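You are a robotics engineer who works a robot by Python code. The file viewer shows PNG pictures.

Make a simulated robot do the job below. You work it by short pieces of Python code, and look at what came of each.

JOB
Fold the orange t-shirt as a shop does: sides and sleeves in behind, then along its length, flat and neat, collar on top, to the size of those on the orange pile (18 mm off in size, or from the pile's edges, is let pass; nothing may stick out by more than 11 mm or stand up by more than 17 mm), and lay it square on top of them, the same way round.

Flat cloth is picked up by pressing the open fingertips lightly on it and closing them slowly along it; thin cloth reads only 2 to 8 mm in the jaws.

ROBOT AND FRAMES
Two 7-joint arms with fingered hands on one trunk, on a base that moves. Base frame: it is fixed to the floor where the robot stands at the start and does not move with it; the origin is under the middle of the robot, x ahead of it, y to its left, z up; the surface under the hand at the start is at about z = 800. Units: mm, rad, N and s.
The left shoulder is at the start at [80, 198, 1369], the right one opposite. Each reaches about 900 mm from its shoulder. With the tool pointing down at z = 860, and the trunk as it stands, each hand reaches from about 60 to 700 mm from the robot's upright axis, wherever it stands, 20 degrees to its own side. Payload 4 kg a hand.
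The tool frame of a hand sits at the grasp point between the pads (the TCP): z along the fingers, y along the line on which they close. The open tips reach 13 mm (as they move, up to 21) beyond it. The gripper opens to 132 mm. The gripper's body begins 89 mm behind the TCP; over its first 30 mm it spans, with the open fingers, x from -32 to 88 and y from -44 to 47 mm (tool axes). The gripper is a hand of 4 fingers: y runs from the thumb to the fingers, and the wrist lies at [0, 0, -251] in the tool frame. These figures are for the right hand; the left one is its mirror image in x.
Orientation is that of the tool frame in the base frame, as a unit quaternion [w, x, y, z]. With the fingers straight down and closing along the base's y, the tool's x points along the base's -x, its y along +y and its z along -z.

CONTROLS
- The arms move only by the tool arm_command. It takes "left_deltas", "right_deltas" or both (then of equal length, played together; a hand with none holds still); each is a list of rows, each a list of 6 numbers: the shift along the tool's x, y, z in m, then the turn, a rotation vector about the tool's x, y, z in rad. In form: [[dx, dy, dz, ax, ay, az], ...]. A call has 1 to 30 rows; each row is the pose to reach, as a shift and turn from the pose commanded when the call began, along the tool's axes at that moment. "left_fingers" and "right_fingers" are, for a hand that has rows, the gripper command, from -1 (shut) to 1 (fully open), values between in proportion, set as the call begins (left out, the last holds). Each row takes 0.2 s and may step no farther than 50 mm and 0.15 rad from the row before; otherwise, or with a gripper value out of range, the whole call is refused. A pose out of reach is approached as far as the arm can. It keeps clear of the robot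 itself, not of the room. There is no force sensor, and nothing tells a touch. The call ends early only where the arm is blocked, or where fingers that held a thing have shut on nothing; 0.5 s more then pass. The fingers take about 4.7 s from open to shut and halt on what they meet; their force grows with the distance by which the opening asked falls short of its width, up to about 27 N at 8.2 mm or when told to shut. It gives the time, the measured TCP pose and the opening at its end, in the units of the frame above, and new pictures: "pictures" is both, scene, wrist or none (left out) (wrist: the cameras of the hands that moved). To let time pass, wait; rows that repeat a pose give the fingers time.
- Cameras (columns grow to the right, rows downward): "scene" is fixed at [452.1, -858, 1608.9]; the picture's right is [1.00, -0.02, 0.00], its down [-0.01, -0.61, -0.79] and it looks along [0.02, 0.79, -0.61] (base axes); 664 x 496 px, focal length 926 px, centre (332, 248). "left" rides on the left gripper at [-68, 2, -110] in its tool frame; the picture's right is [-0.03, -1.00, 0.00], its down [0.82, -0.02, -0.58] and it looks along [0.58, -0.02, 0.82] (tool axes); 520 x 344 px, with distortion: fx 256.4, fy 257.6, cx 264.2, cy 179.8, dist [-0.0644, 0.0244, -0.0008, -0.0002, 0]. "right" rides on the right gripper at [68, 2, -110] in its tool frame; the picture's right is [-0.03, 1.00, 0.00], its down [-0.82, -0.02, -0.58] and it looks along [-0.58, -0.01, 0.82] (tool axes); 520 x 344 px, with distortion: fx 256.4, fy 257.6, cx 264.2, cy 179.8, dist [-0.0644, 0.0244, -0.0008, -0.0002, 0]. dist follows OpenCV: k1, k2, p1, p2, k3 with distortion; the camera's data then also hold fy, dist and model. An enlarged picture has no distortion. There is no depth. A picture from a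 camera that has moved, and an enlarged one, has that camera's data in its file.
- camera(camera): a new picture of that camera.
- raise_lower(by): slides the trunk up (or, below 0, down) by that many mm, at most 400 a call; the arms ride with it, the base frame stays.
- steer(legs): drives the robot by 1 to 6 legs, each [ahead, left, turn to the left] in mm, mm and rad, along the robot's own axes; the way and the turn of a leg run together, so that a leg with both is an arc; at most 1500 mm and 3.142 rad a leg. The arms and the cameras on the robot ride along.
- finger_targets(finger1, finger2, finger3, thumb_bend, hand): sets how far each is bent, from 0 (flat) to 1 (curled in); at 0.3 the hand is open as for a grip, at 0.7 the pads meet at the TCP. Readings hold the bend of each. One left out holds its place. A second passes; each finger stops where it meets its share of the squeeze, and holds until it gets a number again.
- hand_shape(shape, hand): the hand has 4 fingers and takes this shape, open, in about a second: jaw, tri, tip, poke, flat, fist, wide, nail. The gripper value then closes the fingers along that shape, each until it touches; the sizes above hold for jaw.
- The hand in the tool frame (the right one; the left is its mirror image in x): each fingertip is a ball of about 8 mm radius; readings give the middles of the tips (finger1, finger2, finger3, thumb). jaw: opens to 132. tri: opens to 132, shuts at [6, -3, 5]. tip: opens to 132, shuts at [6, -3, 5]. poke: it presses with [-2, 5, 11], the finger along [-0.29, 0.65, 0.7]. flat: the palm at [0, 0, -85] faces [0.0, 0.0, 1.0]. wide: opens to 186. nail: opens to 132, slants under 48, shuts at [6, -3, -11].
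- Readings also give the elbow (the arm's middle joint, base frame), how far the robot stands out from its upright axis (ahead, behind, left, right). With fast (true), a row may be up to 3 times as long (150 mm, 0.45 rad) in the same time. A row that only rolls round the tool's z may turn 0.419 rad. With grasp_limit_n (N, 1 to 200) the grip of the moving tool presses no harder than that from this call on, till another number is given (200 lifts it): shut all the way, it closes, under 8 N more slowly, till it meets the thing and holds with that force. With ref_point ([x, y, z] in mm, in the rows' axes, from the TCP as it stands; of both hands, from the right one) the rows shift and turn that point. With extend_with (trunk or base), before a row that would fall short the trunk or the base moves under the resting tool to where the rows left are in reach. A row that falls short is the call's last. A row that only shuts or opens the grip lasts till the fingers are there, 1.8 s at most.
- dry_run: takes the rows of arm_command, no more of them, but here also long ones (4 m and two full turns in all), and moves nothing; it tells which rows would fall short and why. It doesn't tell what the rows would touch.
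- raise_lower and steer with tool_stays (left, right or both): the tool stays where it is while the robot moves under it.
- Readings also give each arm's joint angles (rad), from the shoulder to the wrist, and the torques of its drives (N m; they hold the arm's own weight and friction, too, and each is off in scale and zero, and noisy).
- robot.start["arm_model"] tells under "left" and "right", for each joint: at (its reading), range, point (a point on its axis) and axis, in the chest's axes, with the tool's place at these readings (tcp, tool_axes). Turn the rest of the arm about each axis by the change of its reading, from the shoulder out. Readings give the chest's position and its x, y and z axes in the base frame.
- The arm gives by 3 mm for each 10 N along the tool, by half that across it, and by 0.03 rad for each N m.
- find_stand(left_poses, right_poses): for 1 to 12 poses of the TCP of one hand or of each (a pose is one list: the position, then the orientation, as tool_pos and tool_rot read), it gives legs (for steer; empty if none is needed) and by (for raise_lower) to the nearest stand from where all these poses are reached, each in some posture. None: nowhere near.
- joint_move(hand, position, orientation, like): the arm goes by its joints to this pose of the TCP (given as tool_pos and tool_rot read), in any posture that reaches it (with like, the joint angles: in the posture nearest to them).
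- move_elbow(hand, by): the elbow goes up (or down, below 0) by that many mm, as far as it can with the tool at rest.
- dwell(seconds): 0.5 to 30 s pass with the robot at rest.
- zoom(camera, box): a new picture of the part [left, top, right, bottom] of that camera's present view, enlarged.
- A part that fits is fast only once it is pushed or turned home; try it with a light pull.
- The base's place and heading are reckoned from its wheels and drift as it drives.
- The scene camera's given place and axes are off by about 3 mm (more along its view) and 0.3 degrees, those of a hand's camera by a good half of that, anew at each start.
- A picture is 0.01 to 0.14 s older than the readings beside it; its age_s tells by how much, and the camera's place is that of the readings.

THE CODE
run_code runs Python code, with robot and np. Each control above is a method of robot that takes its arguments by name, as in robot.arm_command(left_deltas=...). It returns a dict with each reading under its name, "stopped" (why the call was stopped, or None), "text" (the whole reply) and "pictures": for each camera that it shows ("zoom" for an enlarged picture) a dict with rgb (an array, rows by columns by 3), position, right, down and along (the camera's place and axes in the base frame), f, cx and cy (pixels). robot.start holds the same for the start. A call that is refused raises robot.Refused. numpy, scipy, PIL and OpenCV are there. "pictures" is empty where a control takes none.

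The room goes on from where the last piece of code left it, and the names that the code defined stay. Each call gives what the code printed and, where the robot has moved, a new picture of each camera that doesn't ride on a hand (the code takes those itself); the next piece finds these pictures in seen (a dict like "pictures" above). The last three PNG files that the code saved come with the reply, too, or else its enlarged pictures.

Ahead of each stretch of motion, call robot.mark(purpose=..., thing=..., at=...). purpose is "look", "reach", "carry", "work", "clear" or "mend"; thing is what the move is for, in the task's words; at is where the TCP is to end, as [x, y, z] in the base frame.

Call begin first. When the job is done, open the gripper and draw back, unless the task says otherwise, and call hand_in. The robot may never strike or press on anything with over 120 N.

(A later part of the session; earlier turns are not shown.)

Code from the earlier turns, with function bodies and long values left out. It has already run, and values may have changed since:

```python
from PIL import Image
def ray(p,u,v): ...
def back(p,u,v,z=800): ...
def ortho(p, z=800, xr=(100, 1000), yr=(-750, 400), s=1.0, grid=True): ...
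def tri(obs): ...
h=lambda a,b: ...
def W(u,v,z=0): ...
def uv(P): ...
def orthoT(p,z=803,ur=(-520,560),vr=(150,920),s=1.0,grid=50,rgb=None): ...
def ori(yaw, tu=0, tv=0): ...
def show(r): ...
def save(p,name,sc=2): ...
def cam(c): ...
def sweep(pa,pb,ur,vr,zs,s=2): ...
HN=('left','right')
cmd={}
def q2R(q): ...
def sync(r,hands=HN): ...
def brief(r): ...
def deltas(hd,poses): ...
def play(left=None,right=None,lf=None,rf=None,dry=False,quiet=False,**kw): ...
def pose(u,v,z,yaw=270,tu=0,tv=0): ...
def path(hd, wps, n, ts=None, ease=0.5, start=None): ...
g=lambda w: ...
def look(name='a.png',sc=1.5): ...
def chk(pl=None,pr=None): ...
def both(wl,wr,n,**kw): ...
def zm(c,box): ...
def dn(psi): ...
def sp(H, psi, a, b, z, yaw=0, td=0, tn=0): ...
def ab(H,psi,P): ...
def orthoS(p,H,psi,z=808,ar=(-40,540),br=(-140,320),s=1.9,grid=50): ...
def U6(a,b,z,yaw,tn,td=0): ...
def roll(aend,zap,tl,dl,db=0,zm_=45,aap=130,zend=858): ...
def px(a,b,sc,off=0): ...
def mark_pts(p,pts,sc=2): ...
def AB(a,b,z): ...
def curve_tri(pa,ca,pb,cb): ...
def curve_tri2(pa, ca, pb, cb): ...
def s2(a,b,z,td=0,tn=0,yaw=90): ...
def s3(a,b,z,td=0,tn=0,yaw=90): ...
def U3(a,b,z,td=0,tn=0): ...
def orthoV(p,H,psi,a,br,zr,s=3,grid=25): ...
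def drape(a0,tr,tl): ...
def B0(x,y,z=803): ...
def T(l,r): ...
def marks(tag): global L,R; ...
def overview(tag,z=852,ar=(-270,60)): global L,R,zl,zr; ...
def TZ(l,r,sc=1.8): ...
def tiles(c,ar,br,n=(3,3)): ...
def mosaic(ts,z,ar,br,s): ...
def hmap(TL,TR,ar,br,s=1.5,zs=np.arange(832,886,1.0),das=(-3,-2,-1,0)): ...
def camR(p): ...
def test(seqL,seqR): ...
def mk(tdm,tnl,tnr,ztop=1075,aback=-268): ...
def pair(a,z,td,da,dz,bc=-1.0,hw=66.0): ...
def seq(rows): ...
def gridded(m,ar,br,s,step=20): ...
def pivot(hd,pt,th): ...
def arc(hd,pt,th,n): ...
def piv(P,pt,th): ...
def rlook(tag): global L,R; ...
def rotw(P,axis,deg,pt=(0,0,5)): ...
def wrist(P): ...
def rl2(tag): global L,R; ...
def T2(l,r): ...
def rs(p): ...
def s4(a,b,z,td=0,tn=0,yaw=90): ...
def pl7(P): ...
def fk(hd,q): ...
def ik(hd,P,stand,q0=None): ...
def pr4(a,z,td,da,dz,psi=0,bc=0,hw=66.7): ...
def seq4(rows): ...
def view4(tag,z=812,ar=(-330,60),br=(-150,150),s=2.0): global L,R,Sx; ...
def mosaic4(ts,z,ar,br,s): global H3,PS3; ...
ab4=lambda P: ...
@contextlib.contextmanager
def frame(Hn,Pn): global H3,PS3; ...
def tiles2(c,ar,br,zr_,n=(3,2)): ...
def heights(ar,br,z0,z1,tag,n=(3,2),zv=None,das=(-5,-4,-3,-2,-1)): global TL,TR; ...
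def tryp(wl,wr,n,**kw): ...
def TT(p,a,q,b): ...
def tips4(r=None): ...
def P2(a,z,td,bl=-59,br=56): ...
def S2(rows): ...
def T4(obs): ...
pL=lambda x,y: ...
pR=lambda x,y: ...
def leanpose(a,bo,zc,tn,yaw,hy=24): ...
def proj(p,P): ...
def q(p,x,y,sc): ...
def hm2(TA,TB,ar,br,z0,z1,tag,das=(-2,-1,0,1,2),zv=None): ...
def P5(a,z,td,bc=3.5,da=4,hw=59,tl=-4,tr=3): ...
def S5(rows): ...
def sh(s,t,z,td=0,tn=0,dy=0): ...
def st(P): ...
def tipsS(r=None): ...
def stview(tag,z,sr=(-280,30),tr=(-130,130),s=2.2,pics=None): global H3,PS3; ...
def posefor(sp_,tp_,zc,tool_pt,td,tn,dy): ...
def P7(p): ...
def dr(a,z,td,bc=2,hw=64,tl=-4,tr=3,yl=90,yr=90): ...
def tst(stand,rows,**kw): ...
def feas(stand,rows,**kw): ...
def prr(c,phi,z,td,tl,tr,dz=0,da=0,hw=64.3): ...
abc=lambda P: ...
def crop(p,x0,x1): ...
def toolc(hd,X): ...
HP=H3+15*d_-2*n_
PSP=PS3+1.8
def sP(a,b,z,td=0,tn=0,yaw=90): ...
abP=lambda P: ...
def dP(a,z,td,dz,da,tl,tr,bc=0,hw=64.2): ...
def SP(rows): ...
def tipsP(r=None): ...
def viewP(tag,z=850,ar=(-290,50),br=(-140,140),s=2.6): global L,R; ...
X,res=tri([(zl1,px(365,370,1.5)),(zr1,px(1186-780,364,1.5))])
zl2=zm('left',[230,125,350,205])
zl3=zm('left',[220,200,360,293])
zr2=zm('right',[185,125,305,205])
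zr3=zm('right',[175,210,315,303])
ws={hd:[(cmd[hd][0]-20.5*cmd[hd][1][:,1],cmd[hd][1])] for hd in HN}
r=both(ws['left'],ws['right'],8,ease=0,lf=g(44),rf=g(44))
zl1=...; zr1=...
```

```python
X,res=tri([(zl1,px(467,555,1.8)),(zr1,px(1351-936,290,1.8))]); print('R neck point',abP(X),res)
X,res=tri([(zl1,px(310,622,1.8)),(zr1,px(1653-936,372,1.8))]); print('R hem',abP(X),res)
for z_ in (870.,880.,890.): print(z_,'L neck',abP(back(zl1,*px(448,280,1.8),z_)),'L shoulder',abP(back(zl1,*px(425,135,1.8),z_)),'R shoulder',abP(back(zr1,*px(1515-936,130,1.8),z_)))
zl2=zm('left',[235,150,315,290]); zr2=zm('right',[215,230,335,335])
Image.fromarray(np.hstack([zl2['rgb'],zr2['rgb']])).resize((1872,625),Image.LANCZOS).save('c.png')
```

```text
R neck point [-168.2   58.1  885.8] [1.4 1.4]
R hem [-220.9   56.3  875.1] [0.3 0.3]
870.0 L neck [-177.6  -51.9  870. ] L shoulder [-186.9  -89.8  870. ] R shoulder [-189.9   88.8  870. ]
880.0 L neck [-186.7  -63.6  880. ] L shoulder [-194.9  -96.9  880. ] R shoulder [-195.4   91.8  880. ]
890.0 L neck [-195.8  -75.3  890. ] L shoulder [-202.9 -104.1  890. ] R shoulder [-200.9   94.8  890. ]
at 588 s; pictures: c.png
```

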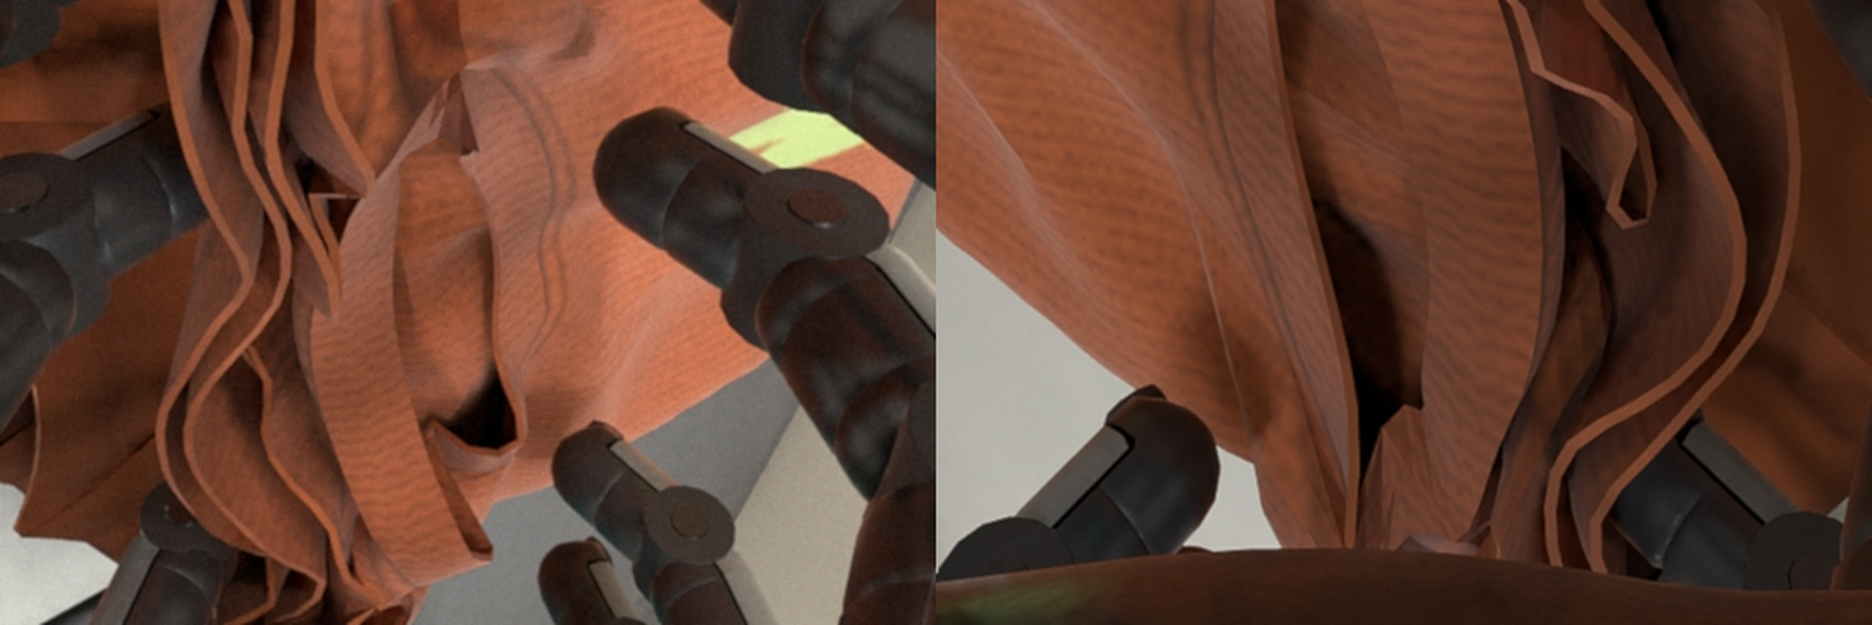

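```python
def poseP(a,b,zc,tool_pt,td,tn,dy=0):
    P,Rm=sP(0,0,800,td,tn,90+dy); T_=sP(a,b,zc)[0]
    return (T_-Rm@np.array(tool_pt,float),Rm)
wl=[poseP(-164,-68,887,(0,-37,5),-29,-6),poseP(-165,-68,884,(0,-44,5),-23,-4)]
wr=[poseP(-151,62,887,(0,-37,5),-29,-4),poseP(-154,62,885,(0,-44,5),-23,-1)]
for w_,y_ in ((wl[0],37),(wl[1],44),(wr[0],37),(wr[1],44)): print([abP(w_[0]+w_[1]@np.array([x_,y_,5.])).tolist() for x_ in (-18,18)])
r=both(wl,wr,6,ts=[3,6],ease=0,lf=g(72),rf=g(72))
if r:
    tipsP(); viewP('a',z=860,ar=(-270,50))
    zl1=zm('left',[170,70,370,320]); zr1=zm('right',[170,70,370,320])
    Image.fromarray(np.hstack([zl1['rgb'],zr1['rgb']])).resize((1872,625),Image.LANCZOS).save('c.png')
```

```text
[[-228.3, -84.0, 849.4], [-229.2, -48.2, 853.0]]
[[-245.8, -84.7, 848.4], [-246.3, -48.8, 850.9]]
[[-215.4, 45.3, 850.0], [-216.0, 81.2, 852.4]]
[[-234.9, 44.3, 850.3], [-235.1, 80.3, 850.9]]
t 590.1 stopped None chest [12.4, -34.0, 1329.9]
left uvz [-175.3  392.9  870.9] err [-1.7 -0.8 -0.5] rot [-0.004  0.001 -0.002] w 72.0 tips [[-18.0, 45.4, 4.9], [17.6, 44.0, 5.1], [18.2, -43.9, 4.6], [-19.6, -44.4, 5.5]] 
   q [-0.778, -0.471, 0.799, 1.587, 2.065, 2.094, 0.436] tq [0.5, 5.38, 10.62, 6.73, -0.45, -0.32, -0.04]
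right uvz [-304.1  411.2  873. ] err [-1.6 -1.3  0.6] rot [-0.006  0.005 -0.002] w 73.1 tips [[18.2, 43.6, 4.9], [-17.5, 48.3, 4.6], [-17.9, -43.5, 4.9], [19.7, -44.3, 6.0]] 
   q [-0.176, -0.602, 0.956, 1.522, 2.683, 1.787, -0.827] tq [-0.33, 4.43, 10.64, 7.53, 0.08, -0.33, -0.02]
left a,b,z [[-247.8, -83.2, 847.3], [-247.0, -47.7, 850.0], [-166.5, -48.1, 885.2], [-165.0, -85.8, 882.1]] errz -0.5
right a,b,z [[-236.1, 81.8, 851.4], [-240.3, 46.1, 849.4], [-155.9, 45.8, 885.5], [-154.9, 83.4, 885.3]] errz 0.6
at 590 s; pictures: scene, a.png, ao.png, c.png
```

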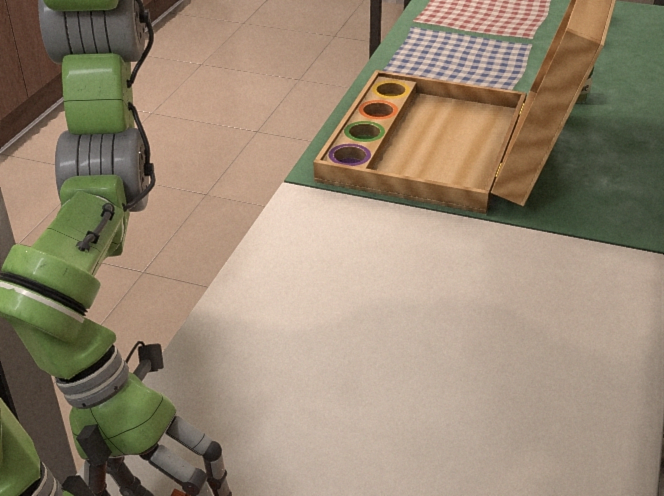

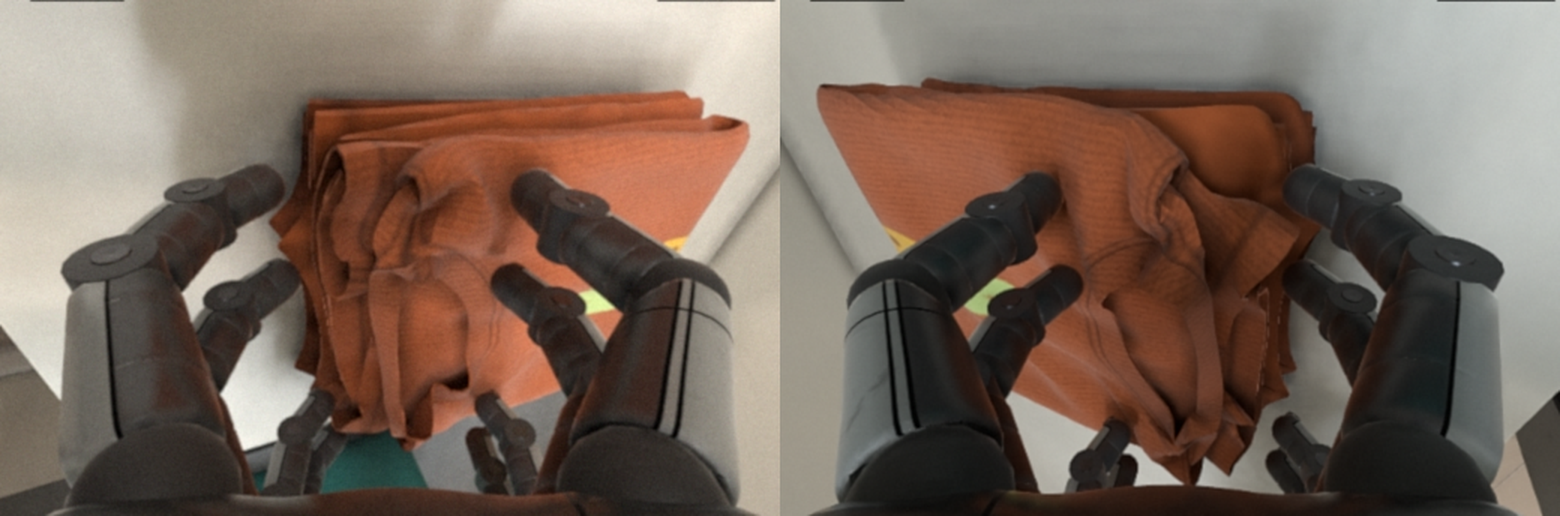

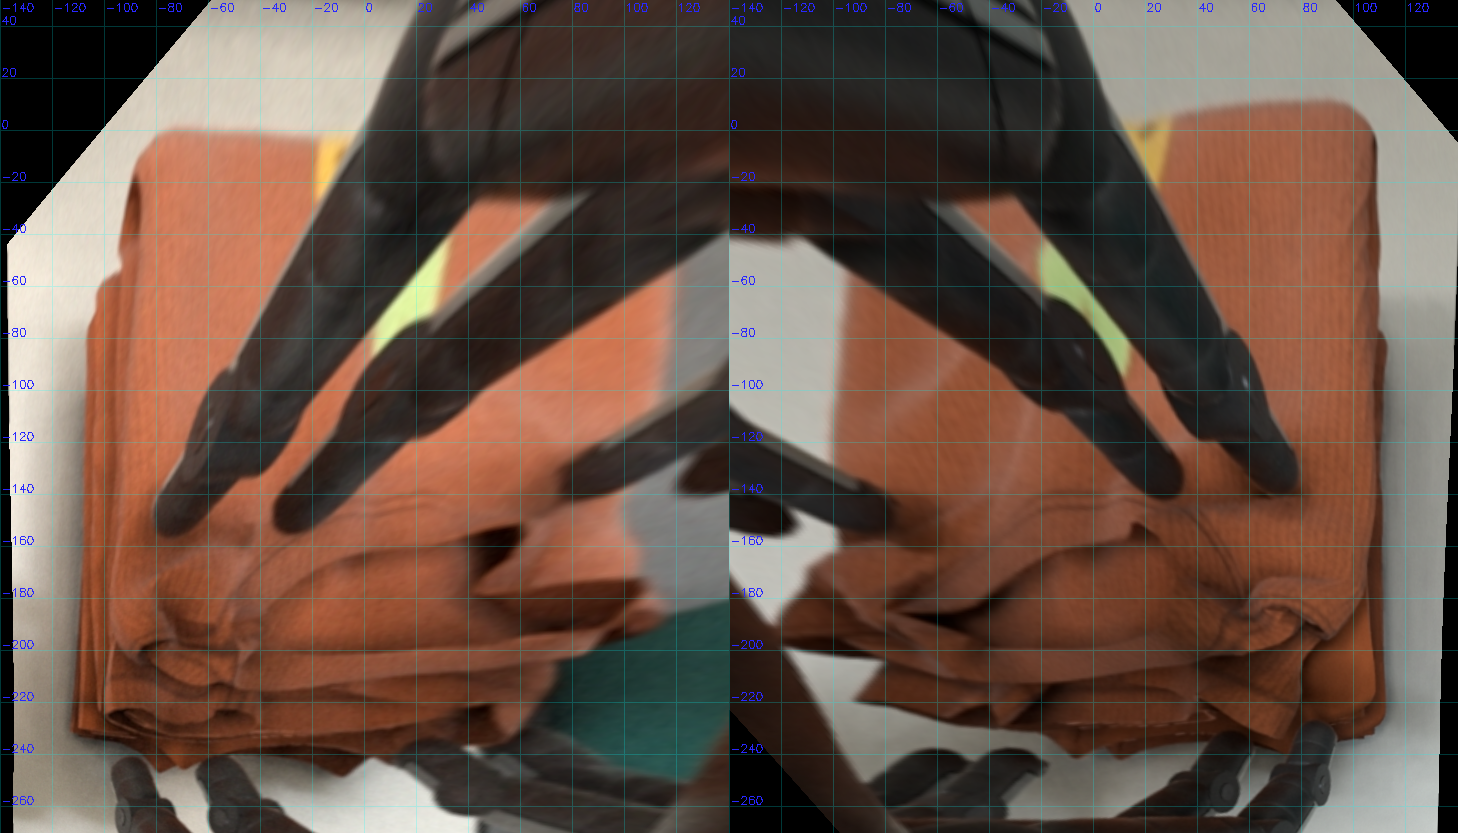

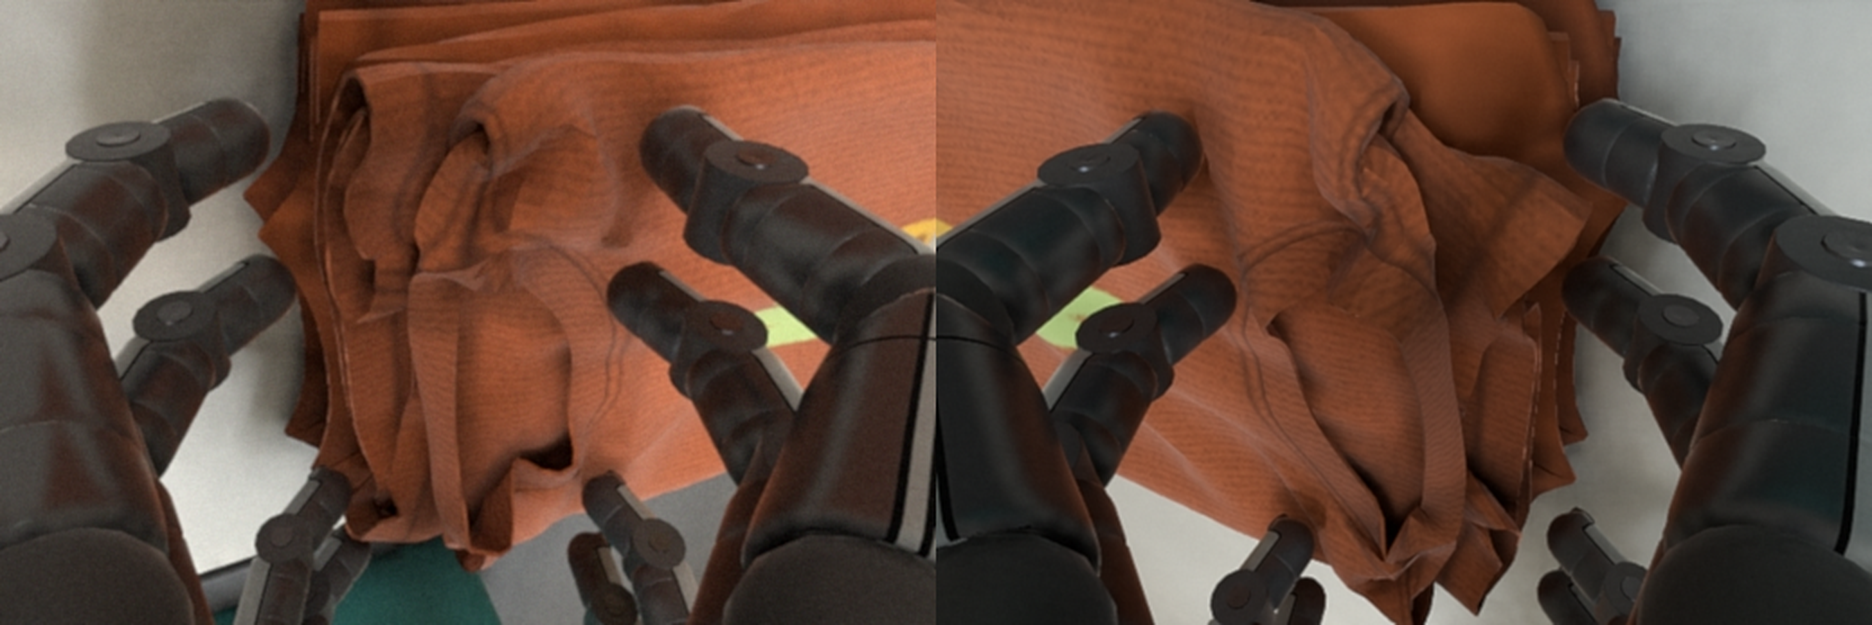

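```python
with frame(HP,PSP):
    Hf,Cf=heights((-245,-110),(-110,115),835,895,'h',zv=868,das=(-3,-2,-1,0,1))
```

```text
da scores [0.32, 0.336, 0.321, 0.316, 0.299]
at 590 s; pictures: hm.png, hh.png
```

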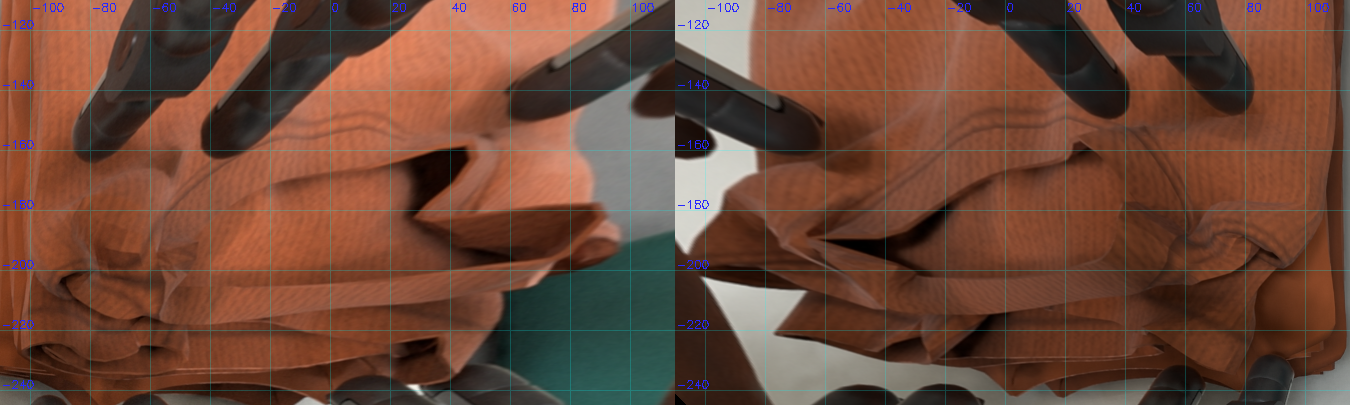

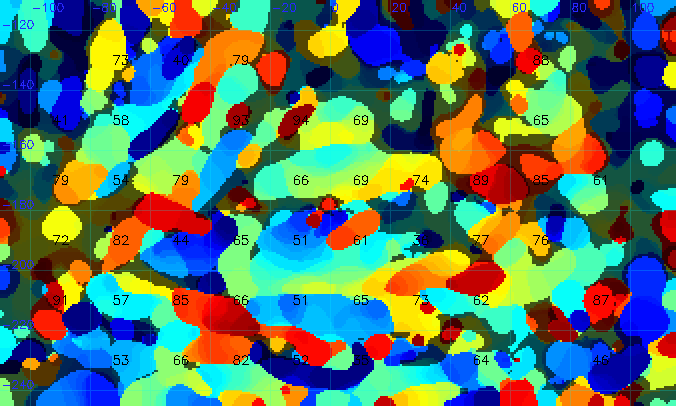

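```python
zA=zm('left',[240,235,330,305]); zB=zm('right',[235,105,345,215]); zC=zm('left',[220,95,330,215]); zD=zm('right',[230,255,330,330])
Image.fromarray(np.vstack([np.hstack([zA['rgb'],zB['rgb']]),np.hstack([zC['rgb'],zD['rgb']])])).resize((1560,1041),Image.LANCZOS).save('a.png')
```

```text
at 590 s; pictures: a.png
```

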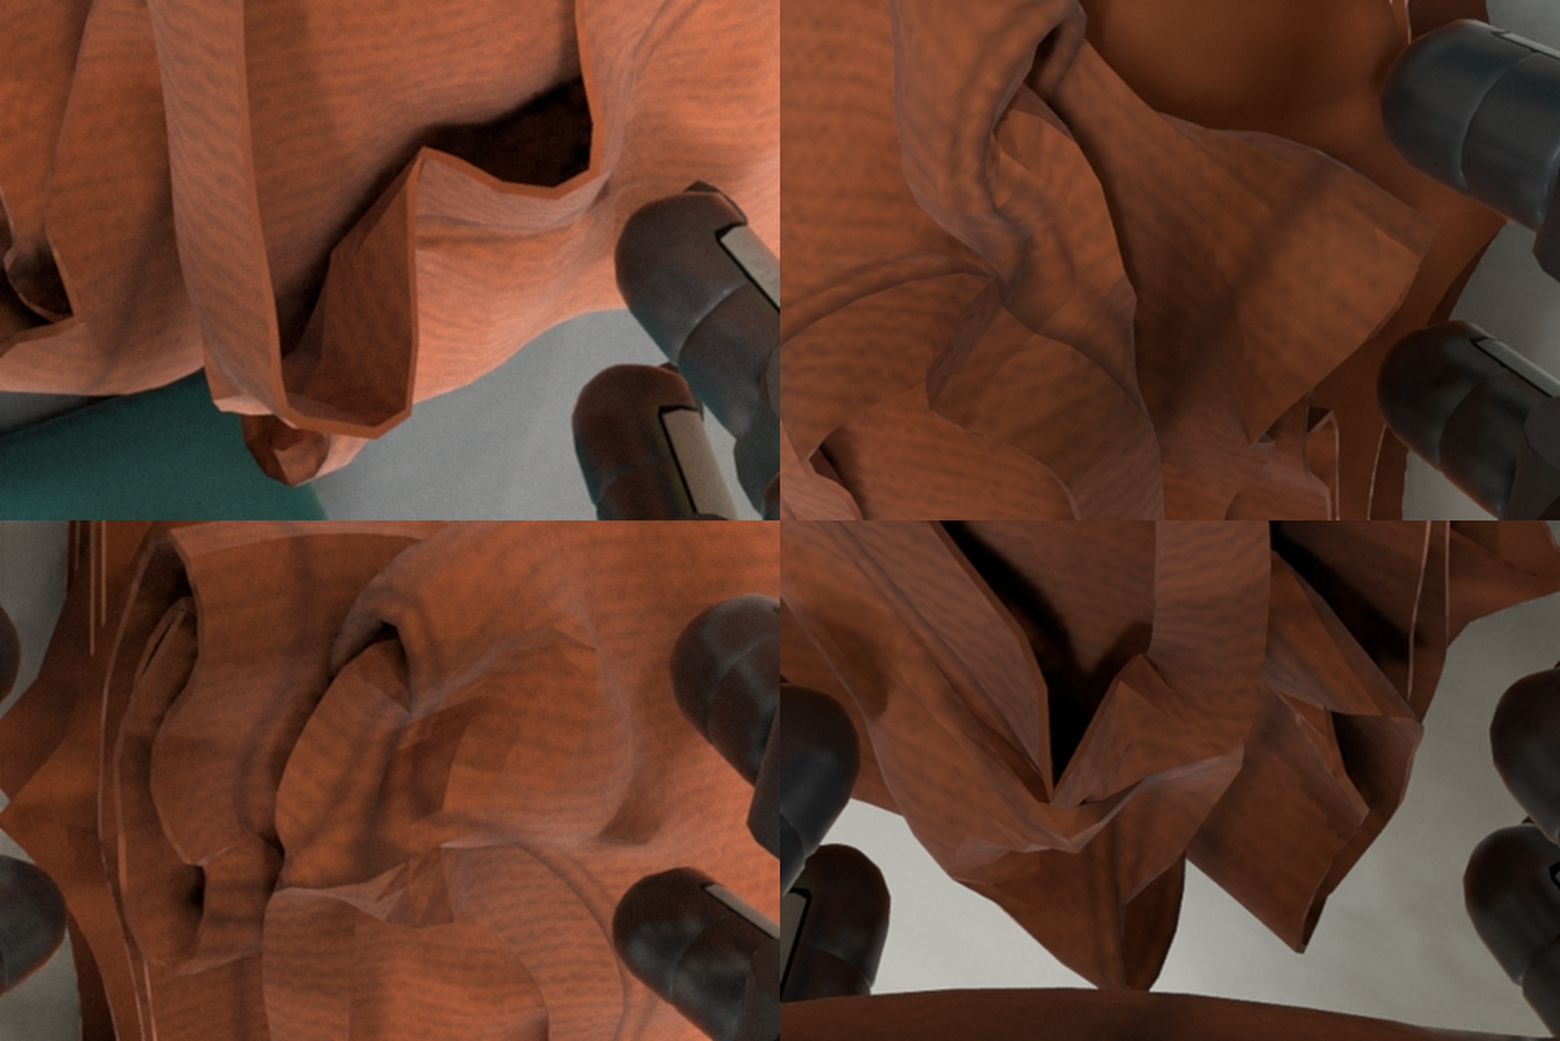

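```python
def TP(*obs):
    X,res=tri([(p,px(x,y,sc)) for p,x,y,sc in obs]); return abP(X).tolist(),res.tolist()
print('R neck',TP((zA,380,434,1.5),(zB,930-780,385,1.5)), TP((zA,412,412,1.5),(zB,928-780,400,1.5)))
print('R band back',TP((zA,283,415,1.5),(zB,1040-780,465,1.5)))
print('R band root',TP((zA,218,408,1.5),(zB,1155-780,420,1.5)))
print('front kink',TP((zA,592,172,1.5),(zB,812-780,462,1.5)))
print('R shoulder crest',TP((zA,297,483,1.5),(zB,990-780,140,1.5)))
print('L crumple',TP((zC,447,845-520,1.5),(zD,1078-780,850-520,1.5)),TP((zC,280,888-520,1.5),(zD,1242-780,755-520,1.5)))
print('L shoulder',TP((zC,397,622-520,1.5),(zD,1125-780,992-520,1.5)))
print('L hem corner',TP((zC,175,530-520,1.5),(zD,1302-780,950-520,1.5)))
print('L V',TP((zC,455,922-520,1.5),(zD,1053-780,803-520,1.5)))
```

```text
R neck ([-189.9, 57.1, 883.6], [2.3, 2.3]) ([-187.6, 54.1, 883.2], [0.9, 0.9])
R band back ([-201.3, 47.8, 881.5], [2.2, 2.2])
R band root ([-209.2, 51.5, 875.3], [0.7, 0.7])
front kink ([-164.2, 32.4, 875.6], [0.6, 0.6])
R shoulder crest ([-194.3, 82.0, 874.7], [2.3, 2.3])
L crumple ([-195.9, -62.5, 873.7], [0.5, 0.5]) ([-212.2, -51.4, 861.6], [1.0, 1.0])
L shoulder ([-202.7, -92.1, 872.7], [1.8, 1.8])
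L hem corner ([-221.1, -98.0, 856.5], [1.7, 1.7])
L V ([-194.1, -51.1, 875.5], [0.7, 0.7])
at 590 s; pictures: none, as the robot has not moved
```

```python
tp=(0,-44,5)
wl=[poseP(-178,-71,876,tp,-22,-2),poseP(-198,-72,871,tp,-21,-2),poseP(-218,-72,866,tp,-20,-2),poseP(-243,-72,864,tp,-19,-2)]
wr=[poseP(-172,68,880,tp,-22,0),poseP(-195,70,876,tp,-21,0),poseP(-217,70,870,tp,-20,0),poseP(-243,70,867,tp,-19,0)]
robot.mark(purpose='work',thing='orange t-shirt: lay its collar flat',at=wr[-1][0].round().tolist())
r=both(wl,wr,11,ts=[2.5,5.2,8,11],ease=.2)
if r:
    tipsP(); viewP('a',z=860,ar=(-270,50))
    zl1=zm('left',[260,60,460,310]); zr1=zm('right',[80,60,280,310])
    Image.fromarray(np.hstack([zl1['rgb'],zr1['rgb']])).resize((1872,625),Image.LANCZOS).save('c.png')
```

```text
t 593.4 stopped None chest [11.7, -33.5, 1331.5]
left uvz [-175.6  313.4  854.3] err [-1.4 -1.4 -0.1] rot [-0.005 -0.001  0.   ] w 72.1 tips [[-18.4, 44.5, 5.0], [17.6, 44.0, 5.1], [18.2, -43.9, 4.6], [-19.6, -44.4, 5.5]] 
   q [-0.981, -0.532, 0.834, 1.566, 2.019, 2.217, 0.571] tq [0.56, 4.94, 10.16, 6.63, -0.38, -0.22, -0.05]
right uvz [-316.6  322.8  856.9] err [-0.7 -0.6 -0.5] rot [-0.002  0.002 -0.005] w 71.8 tips [[18.2, 43.6, 4.9], [-17.9, 44.0, 5.2], [-17.9, -43.5, 4.9], [19.7, -44.3, 6.0]] 
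   q [-0.047, -0.815, 0.92, 1.719, 2.695, 1.833, -0.97] tq [-0.35, 2.23, 9.28, 7.4, -0.01, -0.3, 0.01]
left a,b,z [[-327.9, -88.6, 834.2], [-327.6, -52.6, 835.6], [-244.8, -52.6, 865.1], [-243.8, -90.3, 863.1]] errz -0.1
right a,b,z [[-326.6, 88.6, 837.9], [-326.7, 52.5, 837.6], [-244.1, 53.0, 866.6], [-243.2, 90.6, 865.7]] errz -0.5
at 593 s; pictures: scene, a.png, ao.png, c.png
```

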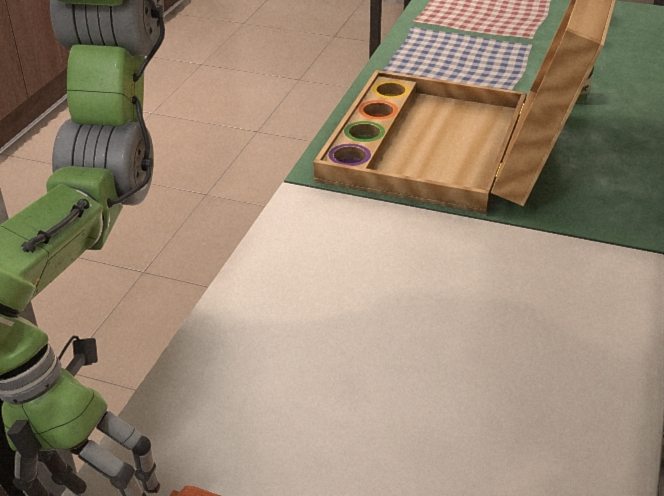

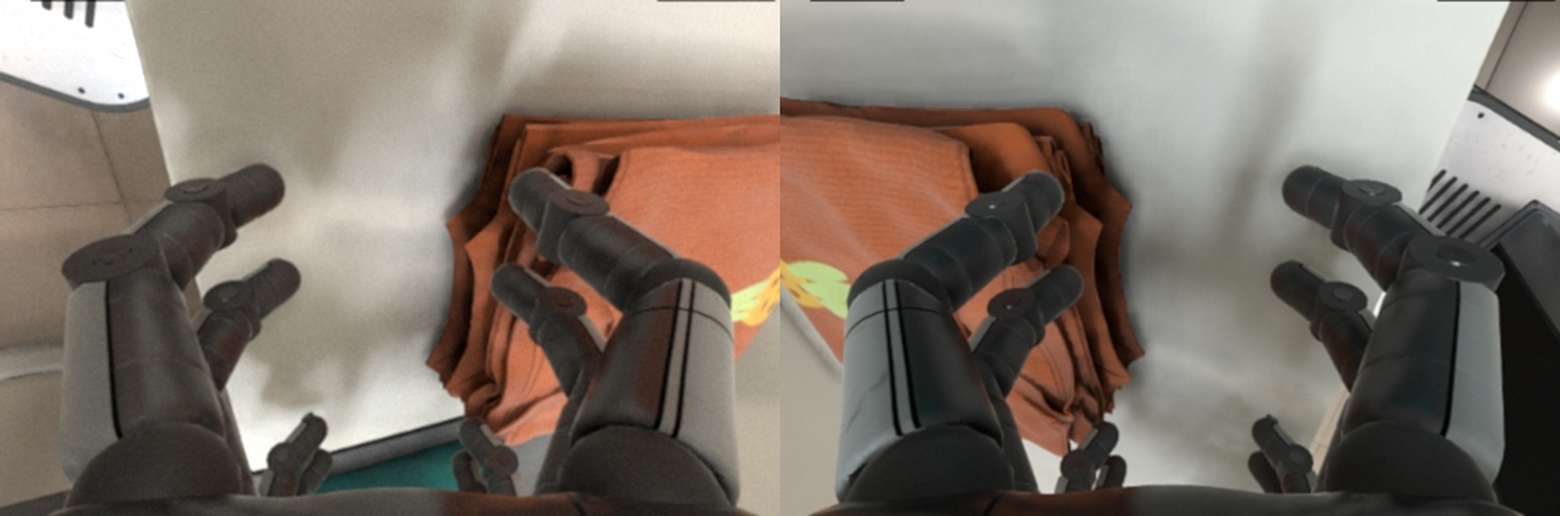

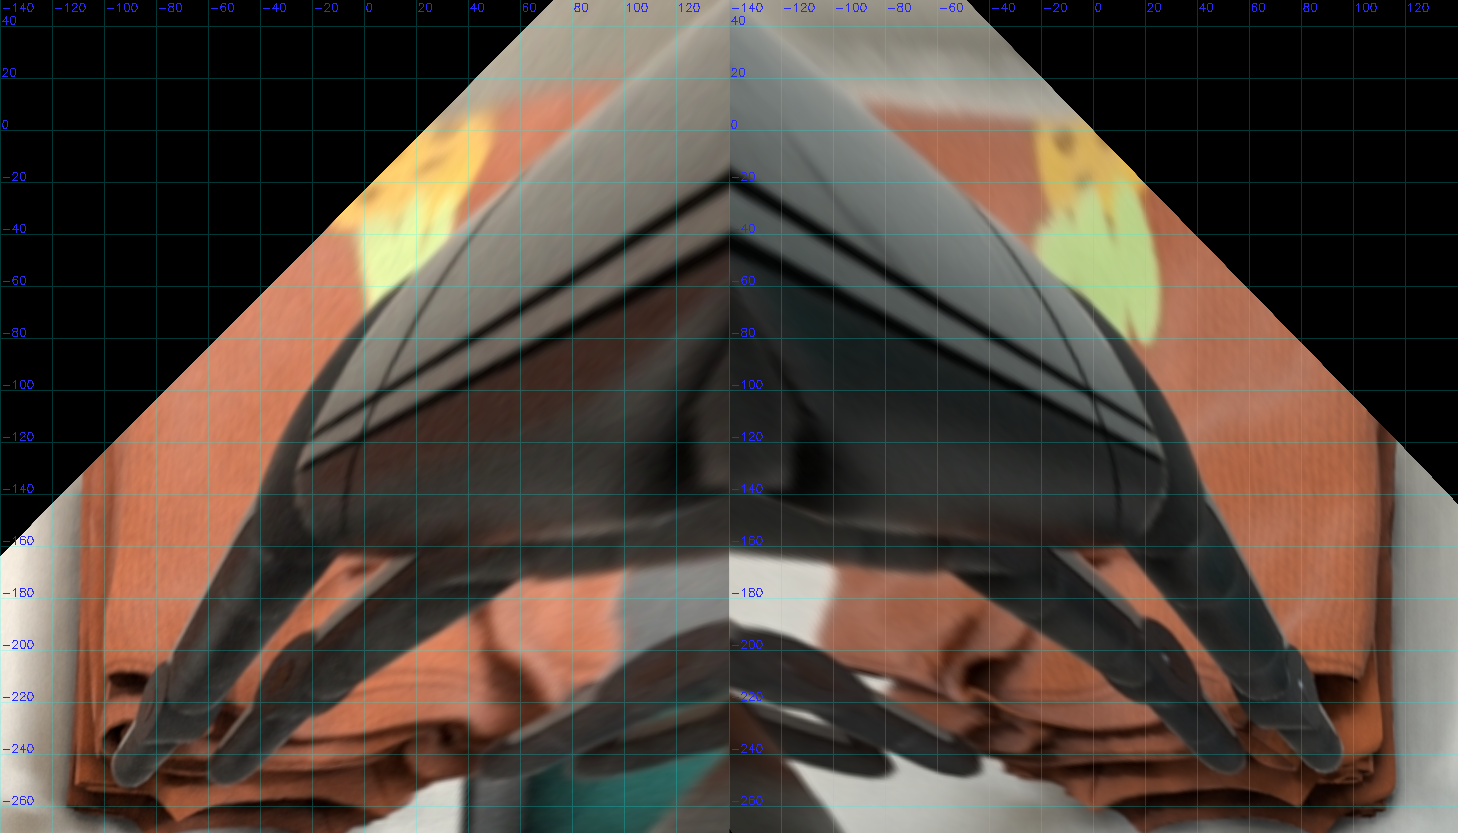

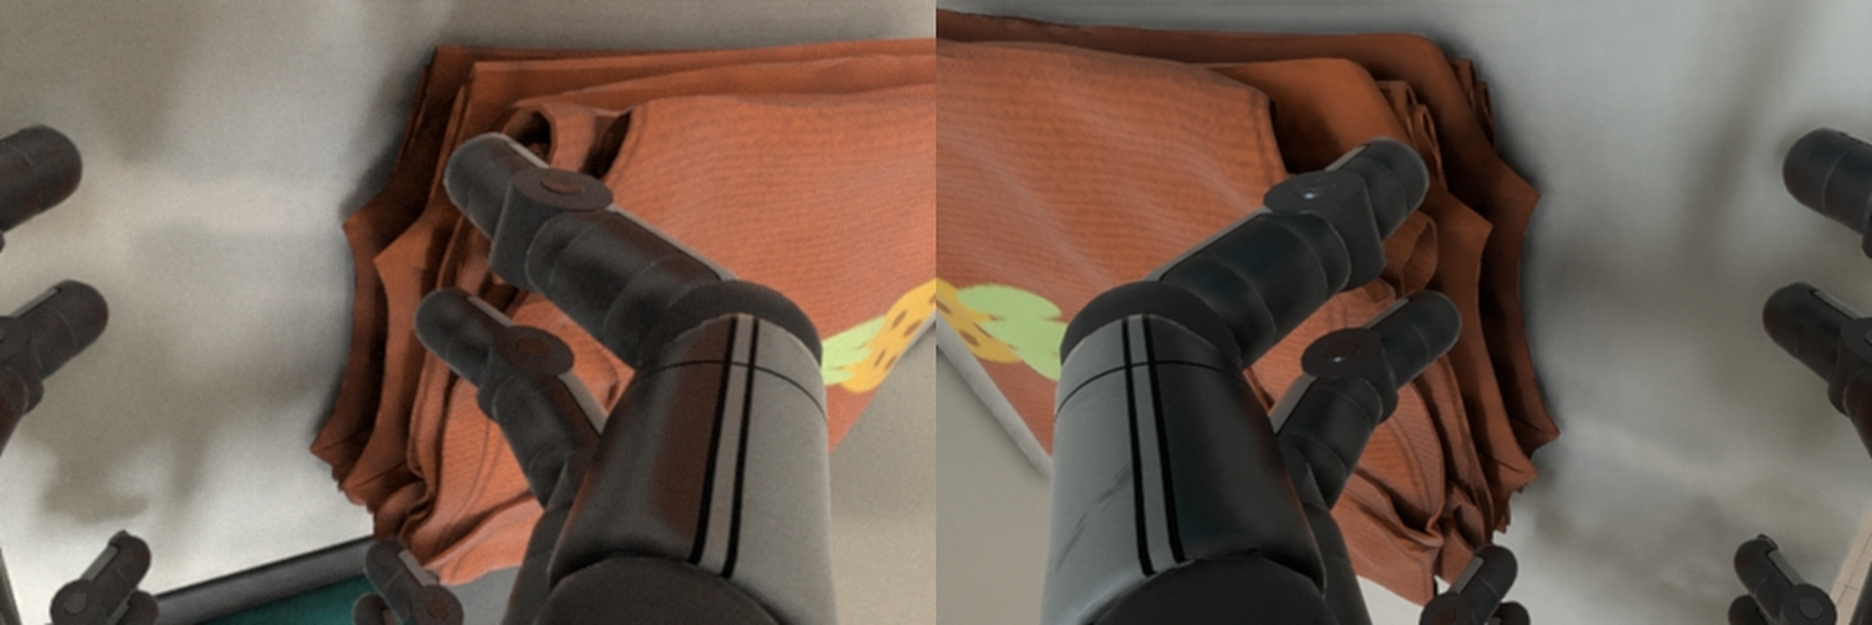

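```python
wl=[sP(-280,-74,895,-16,-3),sP(-215,-73,975,-8,-4),sP(-125,-72,1015,0,-4)]
wr=[sP(-280,72,895,-16,0),sP(-215,72,975,-8,2),sP(-125,72,1015,0,3)]
robot.mark(purpose='clear',thing='folded orange t-shirt',at=wr[-1][0].round().tolist())
r=both(wl,wr,14,ease=.7,lf=1,rf=1)
if r:
    r=robot.camera(camera='left'); viewP('a',z=858,ar=(-270,40))
    zl=zm('left',[135,10,395,210]); zr=zm('right',[130,10,390,210])
    Image.fromarray(np.hstack([zl['rgb'],zr['rgb']])).resize((1872,625),Image.LANCZOS).save('c.png')
```

```text
t 596.8 stopped None chest [13.4, -34.7, 1335.3]
left uvz [-166.   474.4 1015.2] err [-1.6 -1.3  0.2] rot [-0.003  0.    -0.   ] w 132.0 tips [[-18.1, 74.1, 6.0], [17.7, 74.4, 6.9], [18.5, -73.7, 6.0], [-18.7, -73.1, 6.2]] 
   q [-0.34, -0.305, 1.515, 0.873, 2.007, 2.74, -0.361] tq [0.91, 10.4, 12.99, 5.94, 0.03, -0.05, -0.07]
right uvz [-309.6  483.8 1014.9] err [-1.6 -0.7 -0.1] rot [ 0.001  0.    -0.   ] w 132.0 tips [[17.7, 73.6, 4.8], [-18.4, 73.7, 5.1], [-18.4, -73.9, 5.6], [18.8, -73.9, 5.6]] 
   q [-0.223, 0.04, 1.335, 0.634, 2.035, 2.714, -1.374] tq [0.01, 13.38, 13.4, 7.27, 0.07, -0.15, 0.04]
at 597 s; pictures: scene, a.png, ao.png, c.png
```

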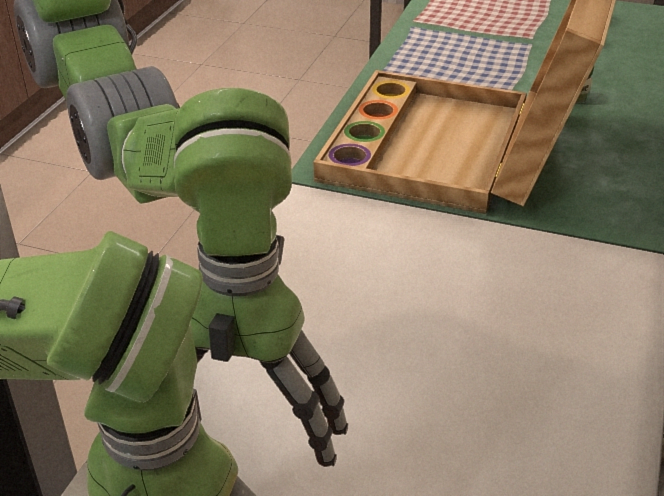

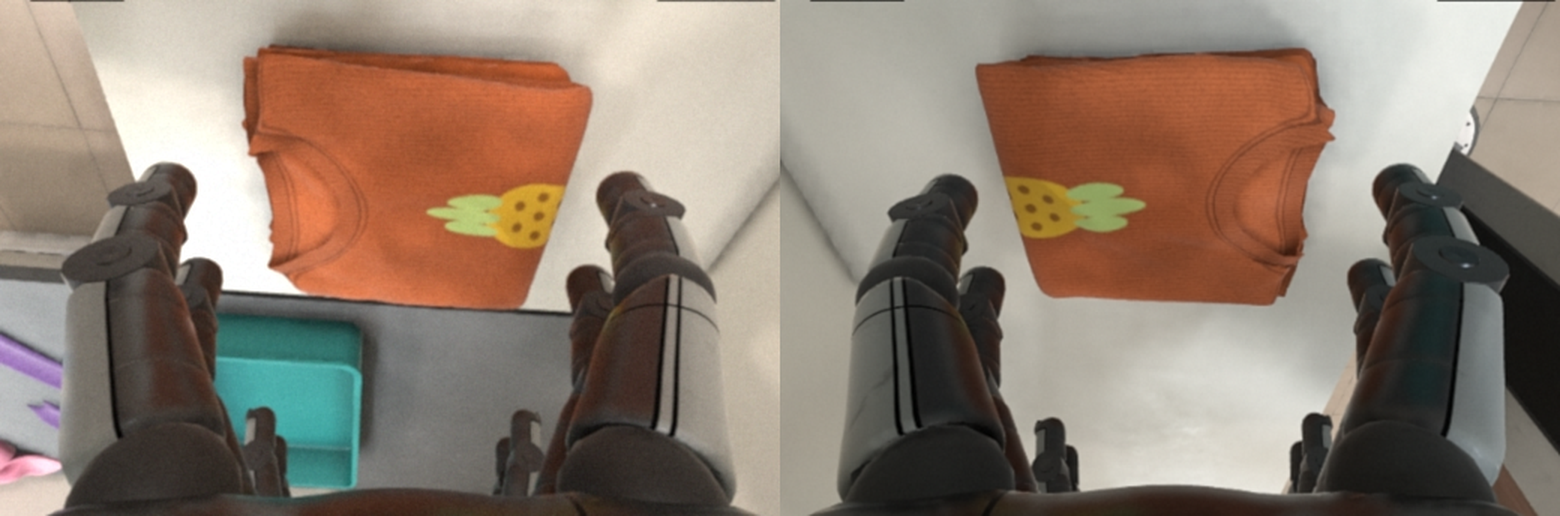

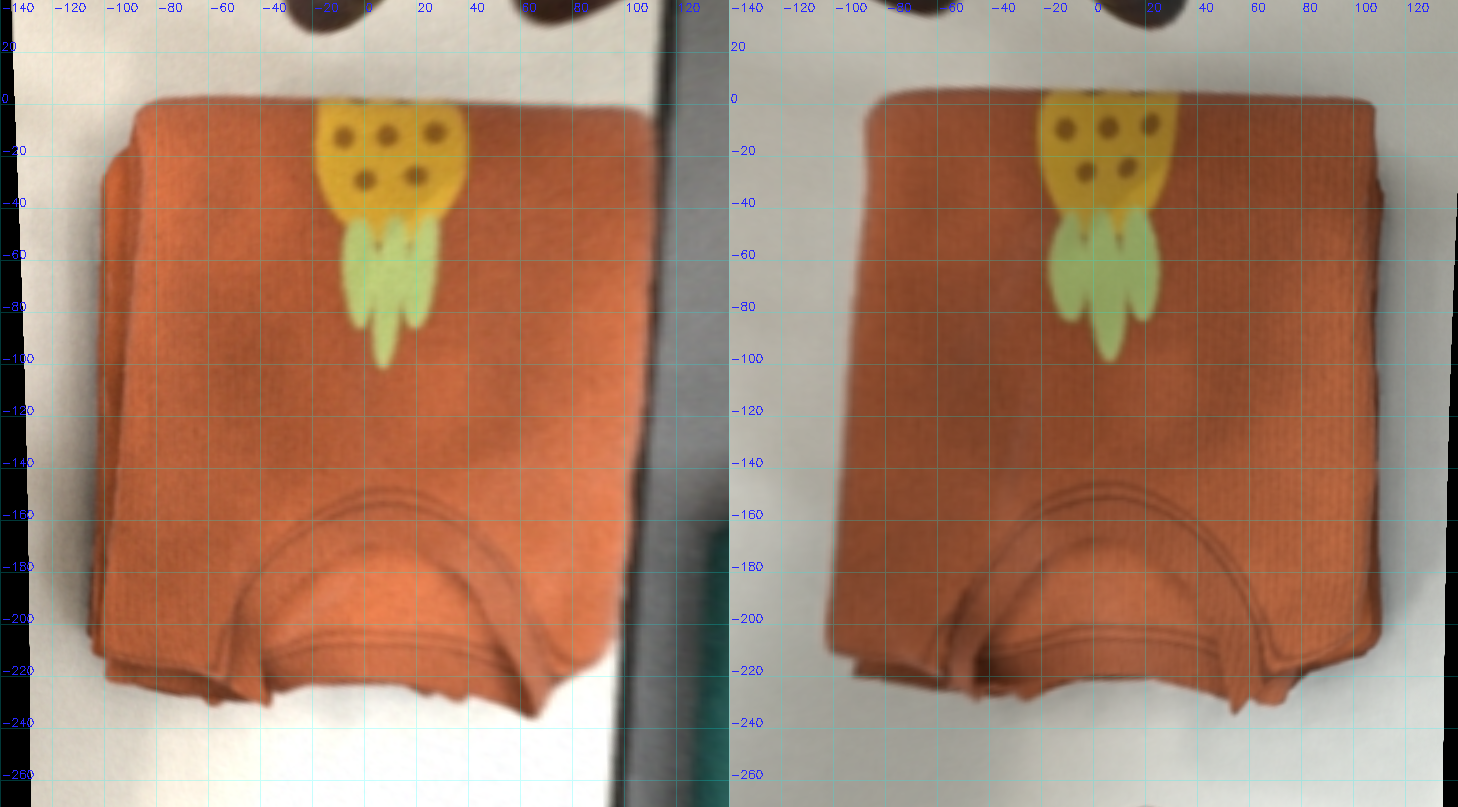

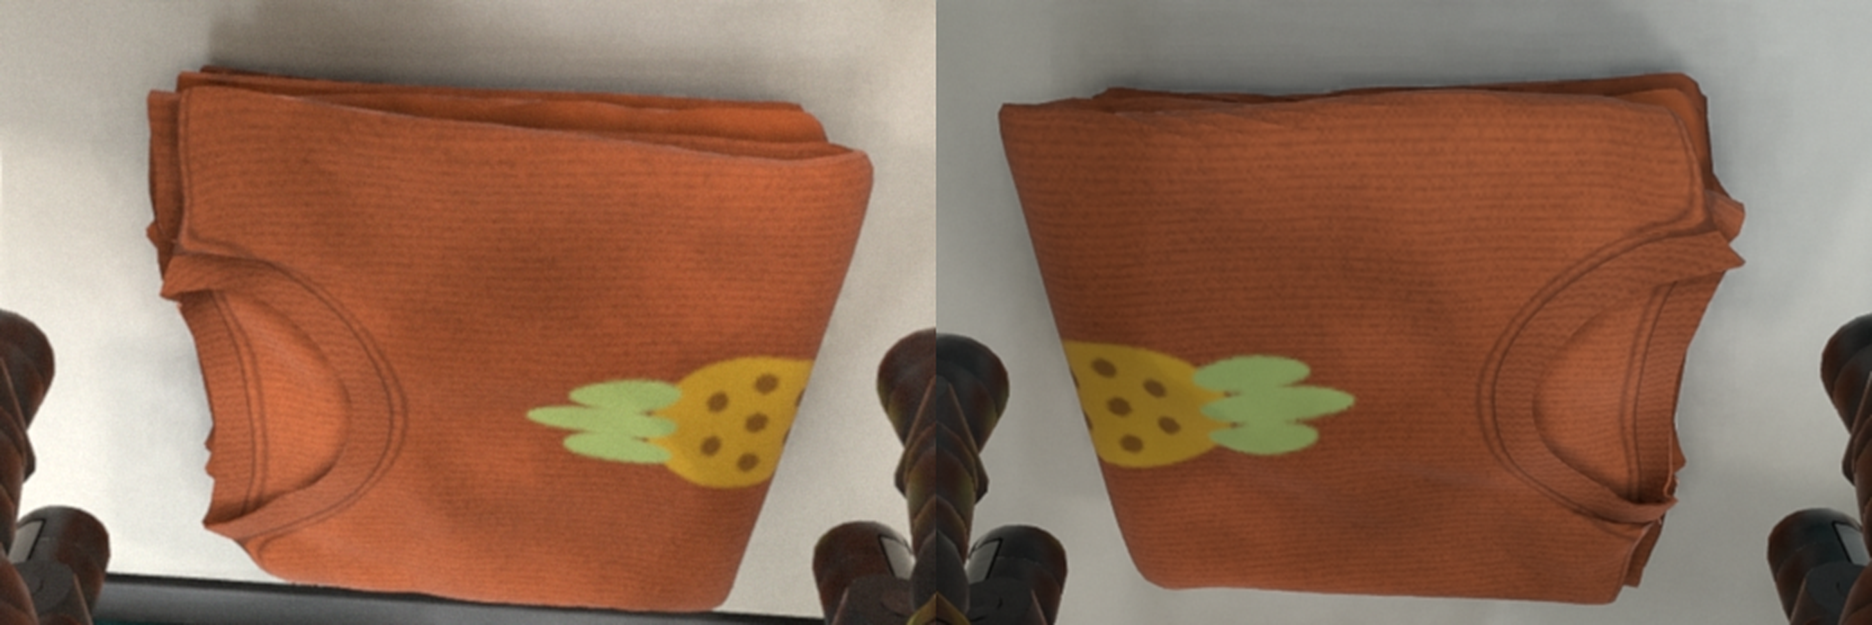

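```python
with frame(HP,PSP):
    Hf,Cf=heights((-250,20),(-120,125),830,890,'h',zv=862,das=(-5,-4,-3,-2,-1))
```

```text
da scores [0.362, 0.389, 0.434, 0.493, 0.432]
at 597 s; pictures: hm.png, hh.png
```

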